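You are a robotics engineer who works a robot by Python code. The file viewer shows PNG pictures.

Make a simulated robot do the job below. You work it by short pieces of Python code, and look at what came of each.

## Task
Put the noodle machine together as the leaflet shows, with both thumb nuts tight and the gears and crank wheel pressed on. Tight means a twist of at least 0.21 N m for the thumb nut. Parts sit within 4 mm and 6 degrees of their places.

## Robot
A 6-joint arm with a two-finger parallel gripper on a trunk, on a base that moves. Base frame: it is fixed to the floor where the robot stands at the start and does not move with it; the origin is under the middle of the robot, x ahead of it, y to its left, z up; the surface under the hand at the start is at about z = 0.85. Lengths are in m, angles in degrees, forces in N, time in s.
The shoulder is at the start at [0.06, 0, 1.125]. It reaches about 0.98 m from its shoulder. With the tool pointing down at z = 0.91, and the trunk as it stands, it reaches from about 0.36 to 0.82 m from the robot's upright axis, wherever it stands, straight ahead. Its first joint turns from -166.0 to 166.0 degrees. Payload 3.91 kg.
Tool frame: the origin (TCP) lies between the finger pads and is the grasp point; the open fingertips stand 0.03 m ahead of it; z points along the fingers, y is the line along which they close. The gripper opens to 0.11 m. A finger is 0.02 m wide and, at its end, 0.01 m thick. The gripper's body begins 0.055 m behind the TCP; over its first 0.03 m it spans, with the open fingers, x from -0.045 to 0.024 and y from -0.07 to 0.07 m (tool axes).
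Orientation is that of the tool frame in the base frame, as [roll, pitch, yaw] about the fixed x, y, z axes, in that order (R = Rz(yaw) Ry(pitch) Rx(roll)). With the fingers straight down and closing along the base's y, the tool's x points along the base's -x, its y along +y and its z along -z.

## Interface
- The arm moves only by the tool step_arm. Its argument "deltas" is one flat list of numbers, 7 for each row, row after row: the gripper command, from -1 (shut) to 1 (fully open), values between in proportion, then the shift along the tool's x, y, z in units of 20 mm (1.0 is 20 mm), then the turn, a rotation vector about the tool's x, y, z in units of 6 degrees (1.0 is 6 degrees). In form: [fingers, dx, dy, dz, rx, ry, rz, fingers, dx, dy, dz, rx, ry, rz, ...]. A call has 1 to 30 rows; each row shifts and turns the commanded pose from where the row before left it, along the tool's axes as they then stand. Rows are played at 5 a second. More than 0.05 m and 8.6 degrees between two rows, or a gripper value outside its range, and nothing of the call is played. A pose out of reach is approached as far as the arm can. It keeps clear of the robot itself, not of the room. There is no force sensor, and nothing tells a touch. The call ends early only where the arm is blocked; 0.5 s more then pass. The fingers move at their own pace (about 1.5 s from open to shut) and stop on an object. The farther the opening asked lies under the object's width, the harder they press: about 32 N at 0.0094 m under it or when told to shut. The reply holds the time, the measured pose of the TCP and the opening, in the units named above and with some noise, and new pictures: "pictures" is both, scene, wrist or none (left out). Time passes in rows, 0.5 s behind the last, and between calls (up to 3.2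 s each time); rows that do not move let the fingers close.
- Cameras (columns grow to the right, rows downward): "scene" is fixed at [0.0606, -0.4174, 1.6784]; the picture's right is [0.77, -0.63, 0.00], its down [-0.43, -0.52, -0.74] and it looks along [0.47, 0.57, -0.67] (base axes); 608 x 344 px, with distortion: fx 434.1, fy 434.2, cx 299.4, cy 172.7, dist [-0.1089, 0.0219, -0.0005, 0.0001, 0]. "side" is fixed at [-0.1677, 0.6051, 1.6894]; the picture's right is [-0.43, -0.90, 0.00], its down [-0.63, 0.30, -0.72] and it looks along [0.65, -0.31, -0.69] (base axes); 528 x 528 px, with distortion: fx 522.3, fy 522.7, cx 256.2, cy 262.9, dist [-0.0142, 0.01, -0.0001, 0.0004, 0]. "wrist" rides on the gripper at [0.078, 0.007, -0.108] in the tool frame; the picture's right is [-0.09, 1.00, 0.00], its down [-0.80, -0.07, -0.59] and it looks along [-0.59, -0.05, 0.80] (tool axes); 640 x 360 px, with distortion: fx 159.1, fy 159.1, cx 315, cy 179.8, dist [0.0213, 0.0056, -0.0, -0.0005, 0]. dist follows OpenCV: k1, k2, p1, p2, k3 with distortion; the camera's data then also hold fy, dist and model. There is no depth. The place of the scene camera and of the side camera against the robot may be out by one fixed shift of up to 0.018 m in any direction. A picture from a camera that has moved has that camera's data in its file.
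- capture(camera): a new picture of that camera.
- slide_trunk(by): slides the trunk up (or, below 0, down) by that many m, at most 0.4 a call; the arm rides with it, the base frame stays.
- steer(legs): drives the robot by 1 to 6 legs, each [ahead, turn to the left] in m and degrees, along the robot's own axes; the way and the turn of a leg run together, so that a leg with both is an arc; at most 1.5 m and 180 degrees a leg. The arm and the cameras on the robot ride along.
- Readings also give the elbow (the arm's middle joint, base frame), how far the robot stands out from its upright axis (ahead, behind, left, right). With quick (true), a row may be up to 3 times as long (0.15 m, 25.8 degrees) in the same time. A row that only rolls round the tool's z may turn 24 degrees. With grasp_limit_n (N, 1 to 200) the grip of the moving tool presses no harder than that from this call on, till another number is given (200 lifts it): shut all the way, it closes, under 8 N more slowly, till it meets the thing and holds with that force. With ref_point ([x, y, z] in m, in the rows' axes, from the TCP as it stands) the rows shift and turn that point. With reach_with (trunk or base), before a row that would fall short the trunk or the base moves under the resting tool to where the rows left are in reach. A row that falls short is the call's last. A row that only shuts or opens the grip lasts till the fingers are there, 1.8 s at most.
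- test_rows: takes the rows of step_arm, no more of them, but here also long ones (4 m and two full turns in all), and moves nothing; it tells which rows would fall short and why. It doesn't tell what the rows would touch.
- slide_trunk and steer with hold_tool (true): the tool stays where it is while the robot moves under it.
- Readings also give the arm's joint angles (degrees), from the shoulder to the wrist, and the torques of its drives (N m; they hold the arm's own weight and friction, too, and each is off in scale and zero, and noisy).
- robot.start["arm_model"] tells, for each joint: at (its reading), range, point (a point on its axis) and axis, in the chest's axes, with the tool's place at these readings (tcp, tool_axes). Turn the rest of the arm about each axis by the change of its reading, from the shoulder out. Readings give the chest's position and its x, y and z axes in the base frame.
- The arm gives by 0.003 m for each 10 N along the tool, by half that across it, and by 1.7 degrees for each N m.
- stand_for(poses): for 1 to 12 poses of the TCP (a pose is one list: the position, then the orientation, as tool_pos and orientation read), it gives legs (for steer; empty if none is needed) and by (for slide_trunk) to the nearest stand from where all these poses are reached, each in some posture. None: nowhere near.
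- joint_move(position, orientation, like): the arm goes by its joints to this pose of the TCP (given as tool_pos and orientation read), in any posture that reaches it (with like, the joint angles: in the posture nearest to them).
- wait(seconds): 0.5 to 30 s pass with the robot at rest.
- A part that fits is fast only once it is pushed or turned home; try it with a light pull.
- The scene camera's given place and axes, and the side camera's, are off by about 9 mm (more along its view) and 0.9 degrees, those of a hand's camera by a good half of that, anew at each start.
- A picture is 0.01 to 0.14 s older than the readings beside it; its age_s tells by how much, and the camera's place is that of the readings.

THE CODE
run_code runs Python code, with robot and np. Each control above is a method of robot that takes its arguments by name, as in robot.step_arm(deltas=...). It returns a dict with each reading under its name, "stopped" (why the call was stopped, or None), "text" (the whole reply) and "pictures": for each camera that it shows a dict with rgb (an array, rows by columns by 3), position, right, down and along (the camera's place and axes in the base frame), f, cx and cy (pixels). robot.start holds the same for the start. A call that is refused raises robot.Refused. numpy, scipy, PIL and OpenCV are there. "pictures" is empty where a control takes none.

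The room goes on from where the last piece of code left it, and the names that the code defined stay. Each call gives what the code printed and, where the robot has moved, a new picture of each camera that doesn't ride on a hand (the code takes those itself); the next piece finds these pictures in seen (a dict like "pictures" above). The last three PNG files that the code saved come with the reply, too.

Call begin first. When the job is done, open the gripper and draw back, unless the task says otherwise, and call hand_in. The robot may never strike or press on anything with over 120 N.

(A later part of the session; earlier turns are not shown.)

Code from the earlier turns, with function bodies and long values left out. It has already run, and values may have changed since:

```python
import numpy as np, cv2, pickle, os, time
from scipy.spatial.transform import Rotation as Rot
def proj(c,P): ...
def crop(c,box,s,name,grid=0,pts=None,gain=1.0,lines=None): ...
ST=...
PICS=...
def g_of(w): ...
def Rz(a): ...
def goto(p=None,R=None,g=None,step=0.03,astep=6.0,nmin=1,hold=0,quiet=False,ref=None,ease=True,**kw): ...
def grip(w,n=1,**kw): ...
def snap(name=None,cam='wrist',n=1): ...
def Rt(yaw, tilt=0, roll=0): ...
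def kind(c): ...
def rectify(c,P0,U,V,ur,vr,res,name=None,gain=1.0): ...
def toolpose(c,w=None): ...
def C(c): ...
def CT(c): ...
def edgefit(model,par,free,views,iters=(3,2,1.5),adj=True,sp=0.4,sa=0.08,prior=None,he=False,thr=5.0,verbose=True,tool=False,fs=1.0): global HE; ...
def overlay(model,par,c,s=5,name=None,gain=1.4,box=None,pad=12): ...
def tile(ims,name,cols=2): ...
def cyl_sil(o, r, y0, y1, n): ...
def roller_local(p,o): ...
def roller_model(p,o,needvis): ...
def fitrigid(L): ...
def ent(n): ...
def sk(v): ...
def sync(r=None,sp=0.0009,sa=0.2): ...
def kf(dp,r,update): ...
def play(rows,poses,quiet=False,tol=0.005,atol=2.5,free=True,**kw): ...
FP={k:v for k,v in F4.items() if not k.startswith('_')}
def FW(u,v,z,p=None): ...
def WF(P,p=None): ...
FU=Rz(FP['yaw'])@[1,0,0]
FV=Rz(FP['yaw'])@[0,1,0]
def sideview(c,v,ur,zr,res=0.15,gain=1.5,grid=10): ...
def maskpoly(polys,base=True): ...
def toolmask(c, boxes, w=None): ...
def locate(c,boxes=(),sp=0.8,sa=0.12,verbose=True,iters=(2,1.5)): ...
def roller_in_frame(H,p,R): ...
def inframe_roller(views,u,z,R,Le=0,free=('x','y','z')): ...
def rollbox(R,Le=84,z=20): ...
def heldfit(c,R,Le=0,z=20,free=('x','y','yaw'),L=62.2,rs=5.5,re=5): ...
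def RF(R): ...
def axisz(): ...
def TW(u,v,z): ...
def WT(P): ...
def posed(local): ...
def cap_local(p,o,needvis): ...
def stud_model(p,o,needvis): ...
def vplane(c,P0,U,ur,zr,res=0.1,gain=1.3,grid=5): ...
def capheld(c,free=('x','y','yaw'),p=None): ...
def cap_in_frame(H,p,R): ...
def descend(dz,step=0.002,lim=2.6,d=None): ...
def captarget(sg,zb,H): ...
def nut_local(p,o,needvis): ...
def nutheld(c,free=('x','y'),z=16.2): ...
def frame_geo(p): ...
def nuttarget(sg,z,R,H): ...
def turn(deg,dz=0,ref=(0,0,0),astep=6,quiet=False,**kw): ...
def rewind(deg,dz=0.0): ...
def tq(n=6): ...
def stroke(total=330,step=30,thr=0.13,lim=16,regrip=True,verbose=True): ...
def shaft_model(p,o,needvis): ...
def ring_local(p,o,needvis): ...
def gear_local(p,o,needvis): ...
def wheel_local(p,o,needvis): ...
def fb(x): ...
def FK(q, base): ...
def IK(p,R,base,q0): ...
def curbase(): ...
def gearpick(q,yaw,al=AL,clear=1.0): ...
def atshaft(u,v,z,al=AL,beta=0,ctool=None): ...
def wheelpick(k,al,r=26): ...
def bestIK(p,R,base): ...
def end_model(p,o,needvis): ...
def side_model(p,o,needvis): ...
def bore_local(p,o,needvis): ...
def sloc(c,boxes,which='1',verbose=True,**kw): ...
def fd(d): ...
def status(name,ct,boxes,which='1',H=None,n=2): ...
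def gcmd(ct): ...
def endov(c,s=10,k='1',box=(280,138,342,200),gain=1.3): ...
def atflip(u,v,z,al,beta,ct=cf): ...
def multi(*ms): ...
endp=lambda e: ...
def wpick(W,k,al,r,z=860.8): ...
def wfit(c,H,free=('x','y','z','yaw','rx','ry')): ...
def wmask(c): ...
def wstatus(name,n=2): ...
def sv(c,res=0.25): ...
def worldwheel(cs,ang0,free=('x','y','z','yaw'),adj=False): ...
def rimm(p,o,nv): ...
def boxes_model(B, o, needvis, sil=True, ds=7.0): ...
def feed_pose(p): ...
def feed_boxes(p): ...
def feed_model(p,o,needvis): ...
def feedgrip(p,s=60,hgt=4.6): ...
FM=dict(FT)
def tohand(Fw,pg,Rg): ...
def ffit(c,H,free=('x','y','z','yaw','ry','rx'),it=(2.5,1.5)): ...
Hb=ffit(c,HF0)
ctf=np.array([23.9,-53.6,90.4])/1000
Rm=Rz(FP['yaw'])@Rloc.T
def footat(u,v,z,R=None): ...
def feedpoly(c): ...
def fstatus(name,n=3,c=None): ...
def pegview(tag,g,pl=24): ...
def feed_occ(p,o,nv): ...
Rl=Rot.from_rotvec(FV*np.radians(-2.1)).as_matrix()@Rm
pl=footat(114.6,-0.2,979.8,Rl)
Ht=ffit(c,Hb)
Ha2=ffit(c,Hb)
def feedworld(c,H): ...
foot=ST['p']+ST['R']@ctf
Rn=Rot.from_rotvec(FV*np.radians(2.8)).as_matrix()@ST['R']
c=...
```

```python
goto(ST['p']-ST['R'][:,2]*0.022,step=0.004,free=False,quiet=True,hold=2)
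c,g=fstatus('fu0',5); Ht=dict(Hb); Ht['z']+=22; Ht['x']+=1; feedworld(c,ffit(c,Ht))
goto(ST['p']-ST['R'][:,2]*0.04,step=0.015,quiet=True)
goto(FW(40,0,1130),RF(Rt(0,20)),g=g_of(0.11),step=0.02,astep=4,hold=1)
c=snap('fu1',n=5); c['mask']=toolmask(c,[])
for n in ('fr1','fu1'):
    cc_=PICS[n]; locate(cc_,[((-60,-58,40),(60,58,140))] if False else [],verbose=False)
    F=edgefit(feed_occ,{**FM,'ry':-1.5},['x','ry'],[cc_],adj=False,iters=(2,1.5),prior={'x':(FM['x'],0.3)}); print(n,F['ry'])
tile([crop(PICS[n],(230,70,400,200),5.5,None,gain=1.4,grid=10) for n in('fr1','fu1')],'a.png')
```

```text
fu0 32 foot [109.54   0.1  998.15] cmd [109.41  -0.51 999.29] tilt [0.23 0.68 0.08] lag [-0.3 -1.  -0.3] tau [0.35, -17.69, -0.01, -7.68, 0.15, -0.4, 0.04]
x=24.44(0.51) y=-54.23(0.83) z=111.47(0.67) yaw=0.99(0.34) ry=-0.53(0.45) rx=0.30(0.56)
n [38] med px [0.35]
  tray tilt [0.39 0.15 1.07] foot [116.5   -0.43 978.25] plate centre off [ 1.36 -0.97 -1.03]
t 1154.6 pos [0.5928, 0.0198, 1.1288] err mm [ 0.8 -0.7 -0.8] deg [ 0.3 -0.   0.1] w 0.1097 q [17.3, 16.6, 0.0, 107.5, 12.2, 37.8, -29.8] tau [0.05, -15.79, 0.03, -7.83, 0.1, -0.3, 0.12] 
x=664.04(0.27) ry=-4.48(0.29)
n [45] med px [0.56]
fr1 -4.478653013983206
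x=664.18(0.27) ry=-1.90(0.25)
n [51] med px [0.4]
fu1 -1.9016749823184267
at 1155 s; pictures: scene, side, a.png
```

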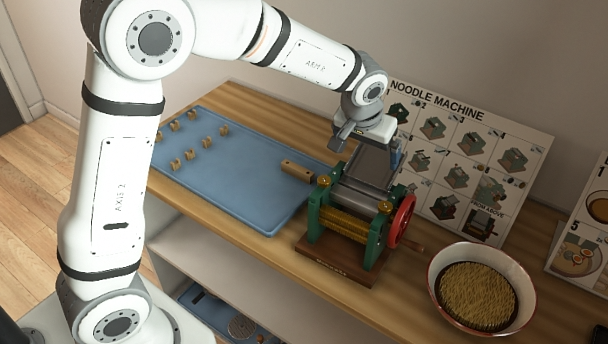

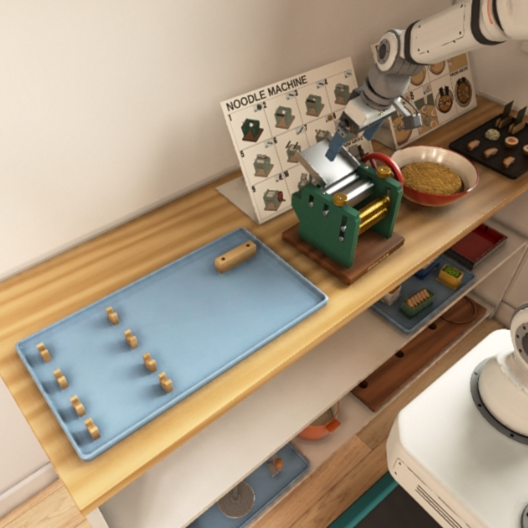

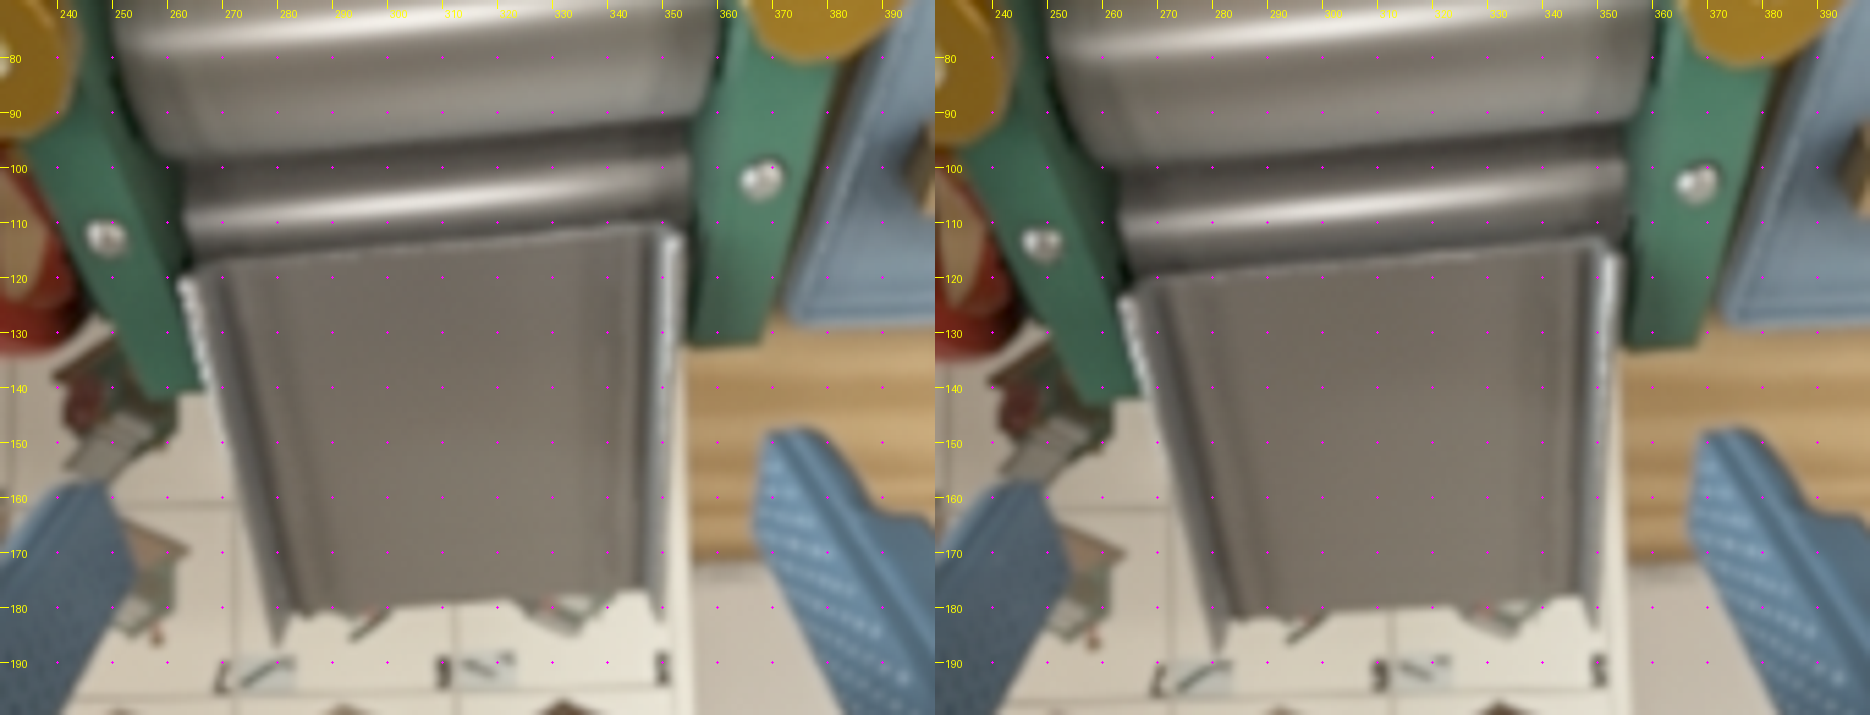

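```python
ks=[(k,v['read'].get('t')) for k,v in PICS.items() if kind(v)=='wrist' and v.get('read')]
print([(k,t) for k,t in ks if t and 560<t<806])
goto(FW(50,0,1110),RF(Rt(0,0)),step=0.02,astep=4,hold=1); snap('end0',n=5)
def nuttop(c,v): return rectify(C(c),FW(0,v,1038.7),-FV,-FU,(-0.02,0.02),(-0.02,0.02),0.0001,gain=1.2)
def sees(c,v):
    Cc=C(c); P=FW(0,v,1038.7); uv=proj(Cc,P[None])[0]; d=P-Cc['position']
    return 20<uv[0]<620 and 15<uv[1]<195 and np.linalg.norm(d)<0.26 and -d[2]/np.linalg.norm(d)>0.6
for v in (72.35,-72.35): print(v,[(k,t) for k,t in ks if t and 560<t<806 and sees(PICS[k],v)])
tile([nuttop(PICS['end0'],72.35),nuttop(PICS['end0'],-72.35)],'a.png')
```

```text
[('n9', 607.8), ('m1', 617.6), ('m2', 624.5), ('m3', 633.3), ('m4', 655.3), ('m5', 661.6), ('m6', 757.0), ('m7', 771.5), ('m8', 777.2), ('s0', 788.1), ('s1', 791.1), ('s2', 792.4), ('s3', 794.4), ('gk1', 805.0), ('g_pre', 803.6)]
t 1156.4 pos [0.6031, 0.0241, 1.1102] err mm [1.5 0.5 0.5] deg [ 0.1  0.1 -0. ] w 0.1097 q [14.1, 26.8, 0.0, 92.8, 0.1, 60.5, -18.3] tau [0.3, -18.79, 0.03, -7.41, 0.08, -0.15, 0.03] 
72.35 [('m3', 633.3), ('m4', 655.3), ('m5', 661.6), ('m6', 757.0), ('m7', 771.5), ('m8', 777.2), ('s0', 788.1)]
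-72.35 [('n9', 607.8), ('m4', 655.3), ('m8', 777.2), ('s0', 788.1), ('s1', 791.1), ('s2', 792.4)]
at 1156 s; pictures: scene, side, a.png
```

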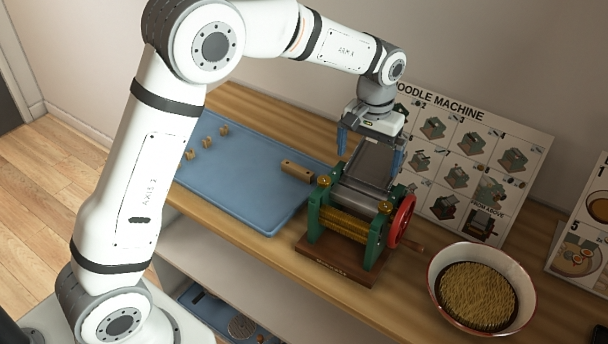

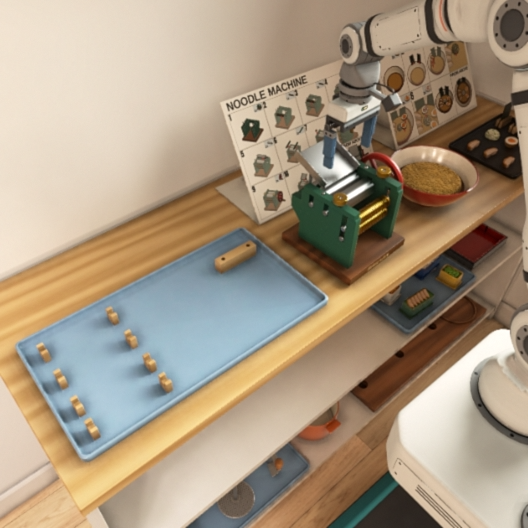

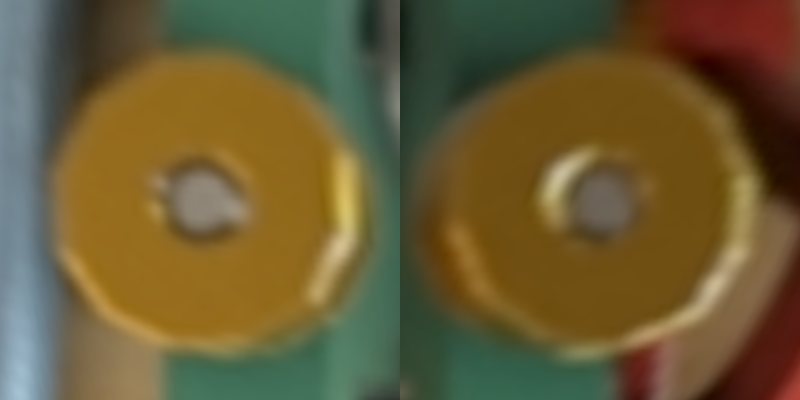

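```python
tile([nuttop(PICS[k],v) for k in('m8','end0') for v in(72.35,-72.35)],'a.png',cols=2)
goto(FW(-40,0,1200),RF(Rt(0,0)),g=1.0,step=0.025,quiet=True)
goto(FW(-150,120,1230),RF(Rt(0,0)),g=1.0,step=0.025)
r=robot.wait(seconds=5); ST['last']=r
cs=snap('sc_end','scene',n=4); c2=snap('sd_end','side',n=4)
crop(cs,(250,70,580,344),4,'b.png',gain=1.3)
crop(c2,(200,40,500,300),4,'c.png',gain=1.2)
```

```text
t 1160.3 pos [0.3752, 0.0759, 1.2293] err mm [ 0.6 -1.3 -0.3] deg [ 0.1  0.  -0. ] w 0.1097 q [5.3, -9.9, 0.0, 119.8, 0.1, 70.0, -9.4] tau [0.64, -5.88, -0.03, -8.4, 0.16, 0.05, 0.04]
at 1165 s; pictures: scene, side, a.png, b.png, c.png
```

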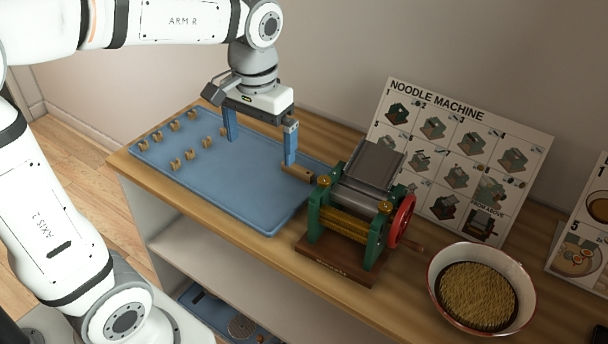

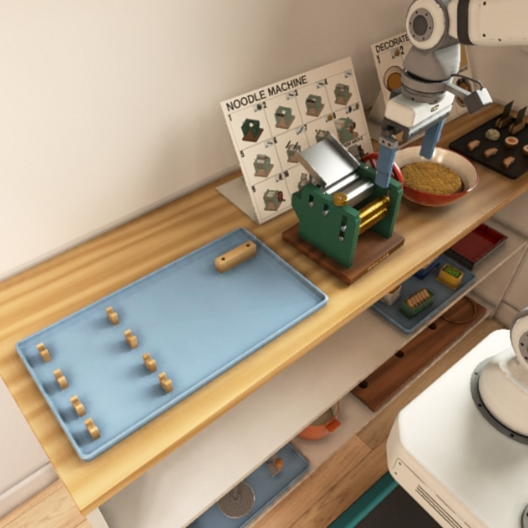

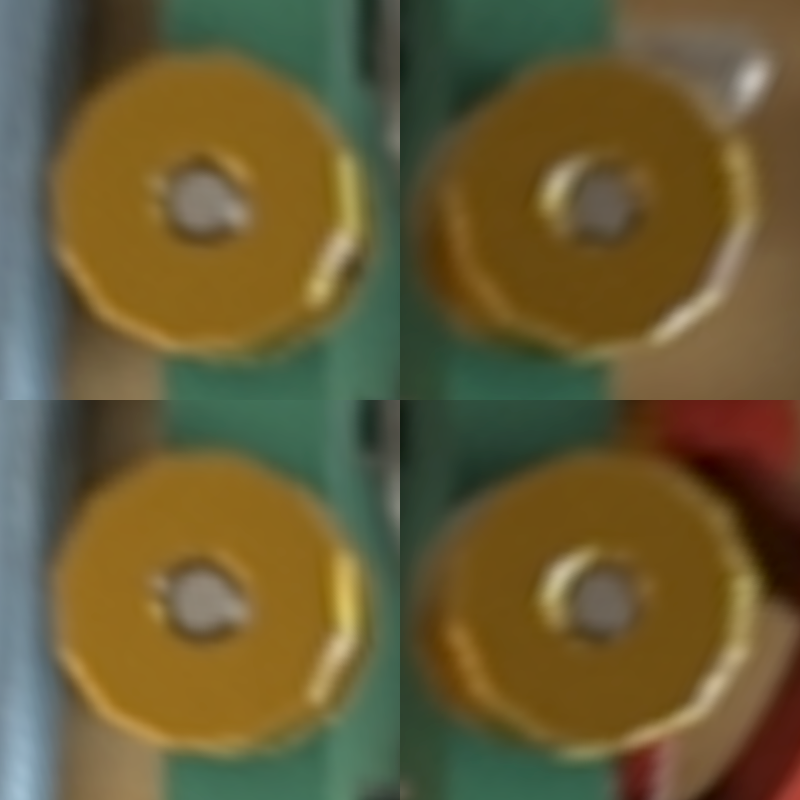

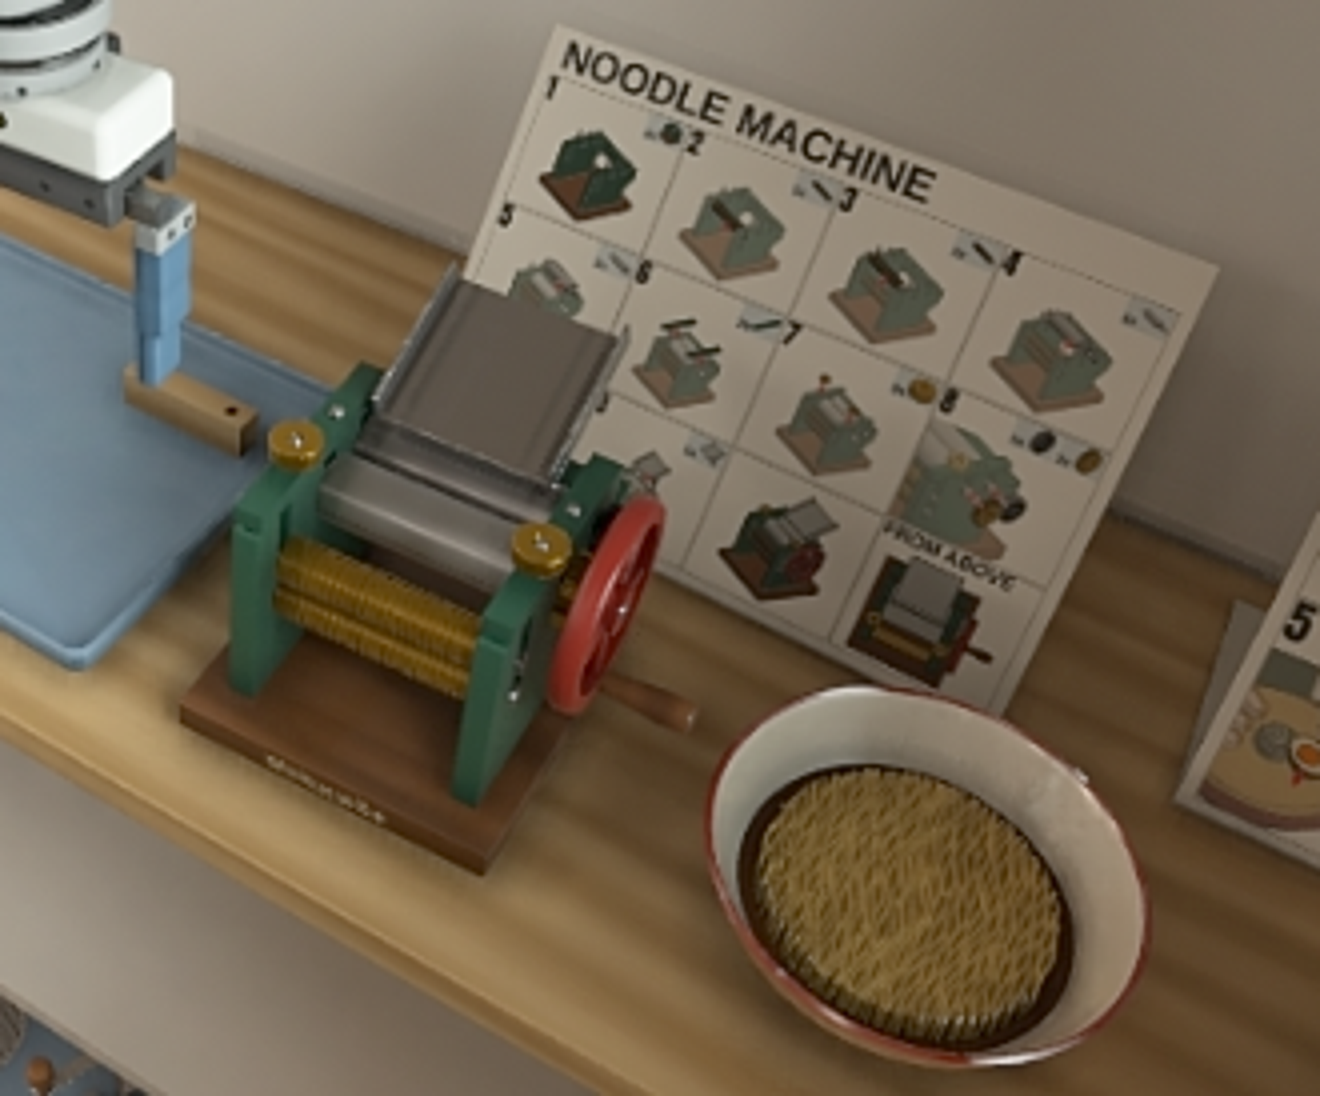

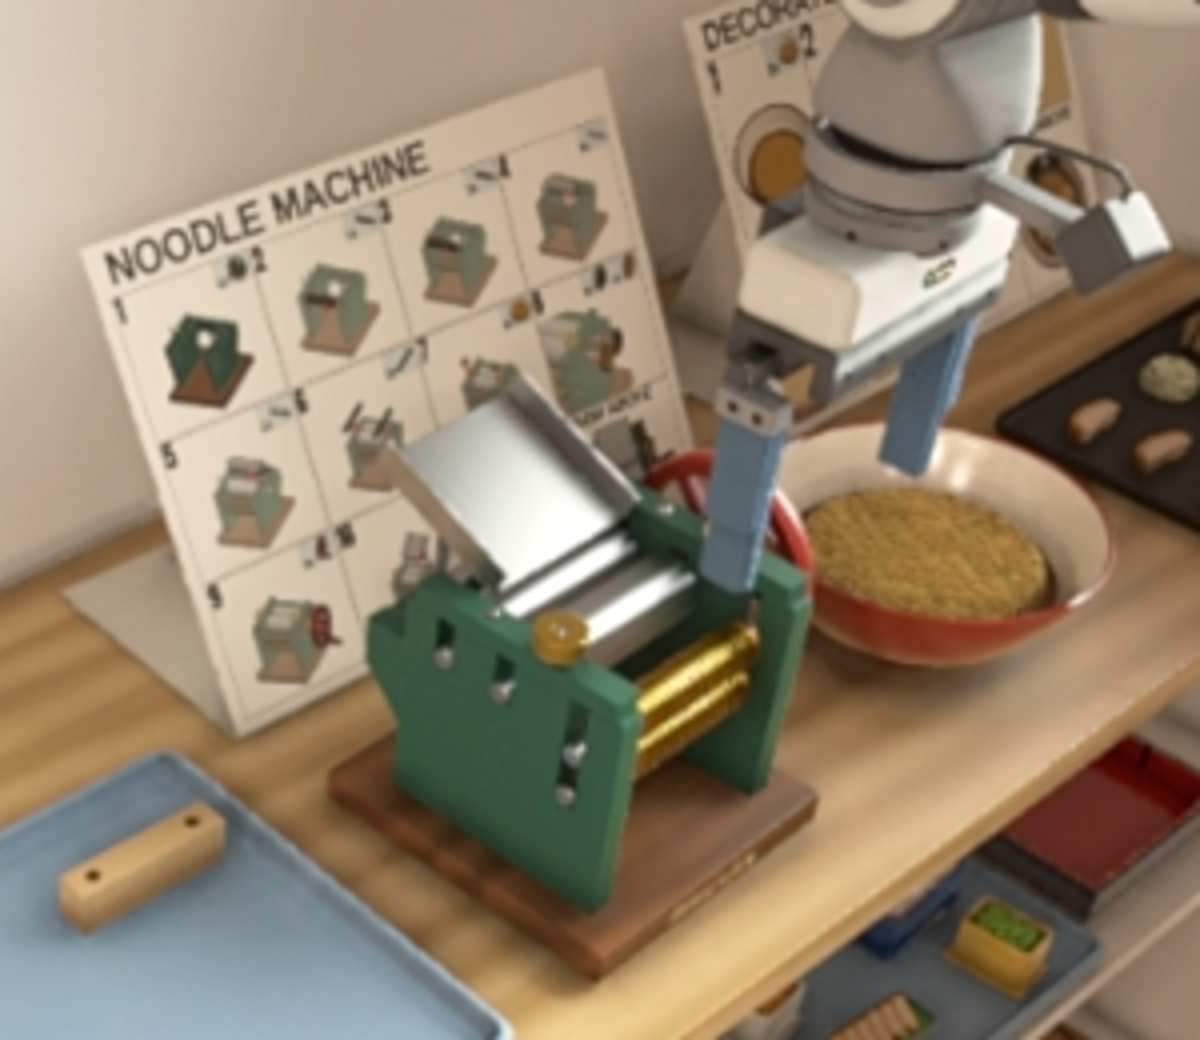

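Request:
hand_in()

```text
Handed in.
```

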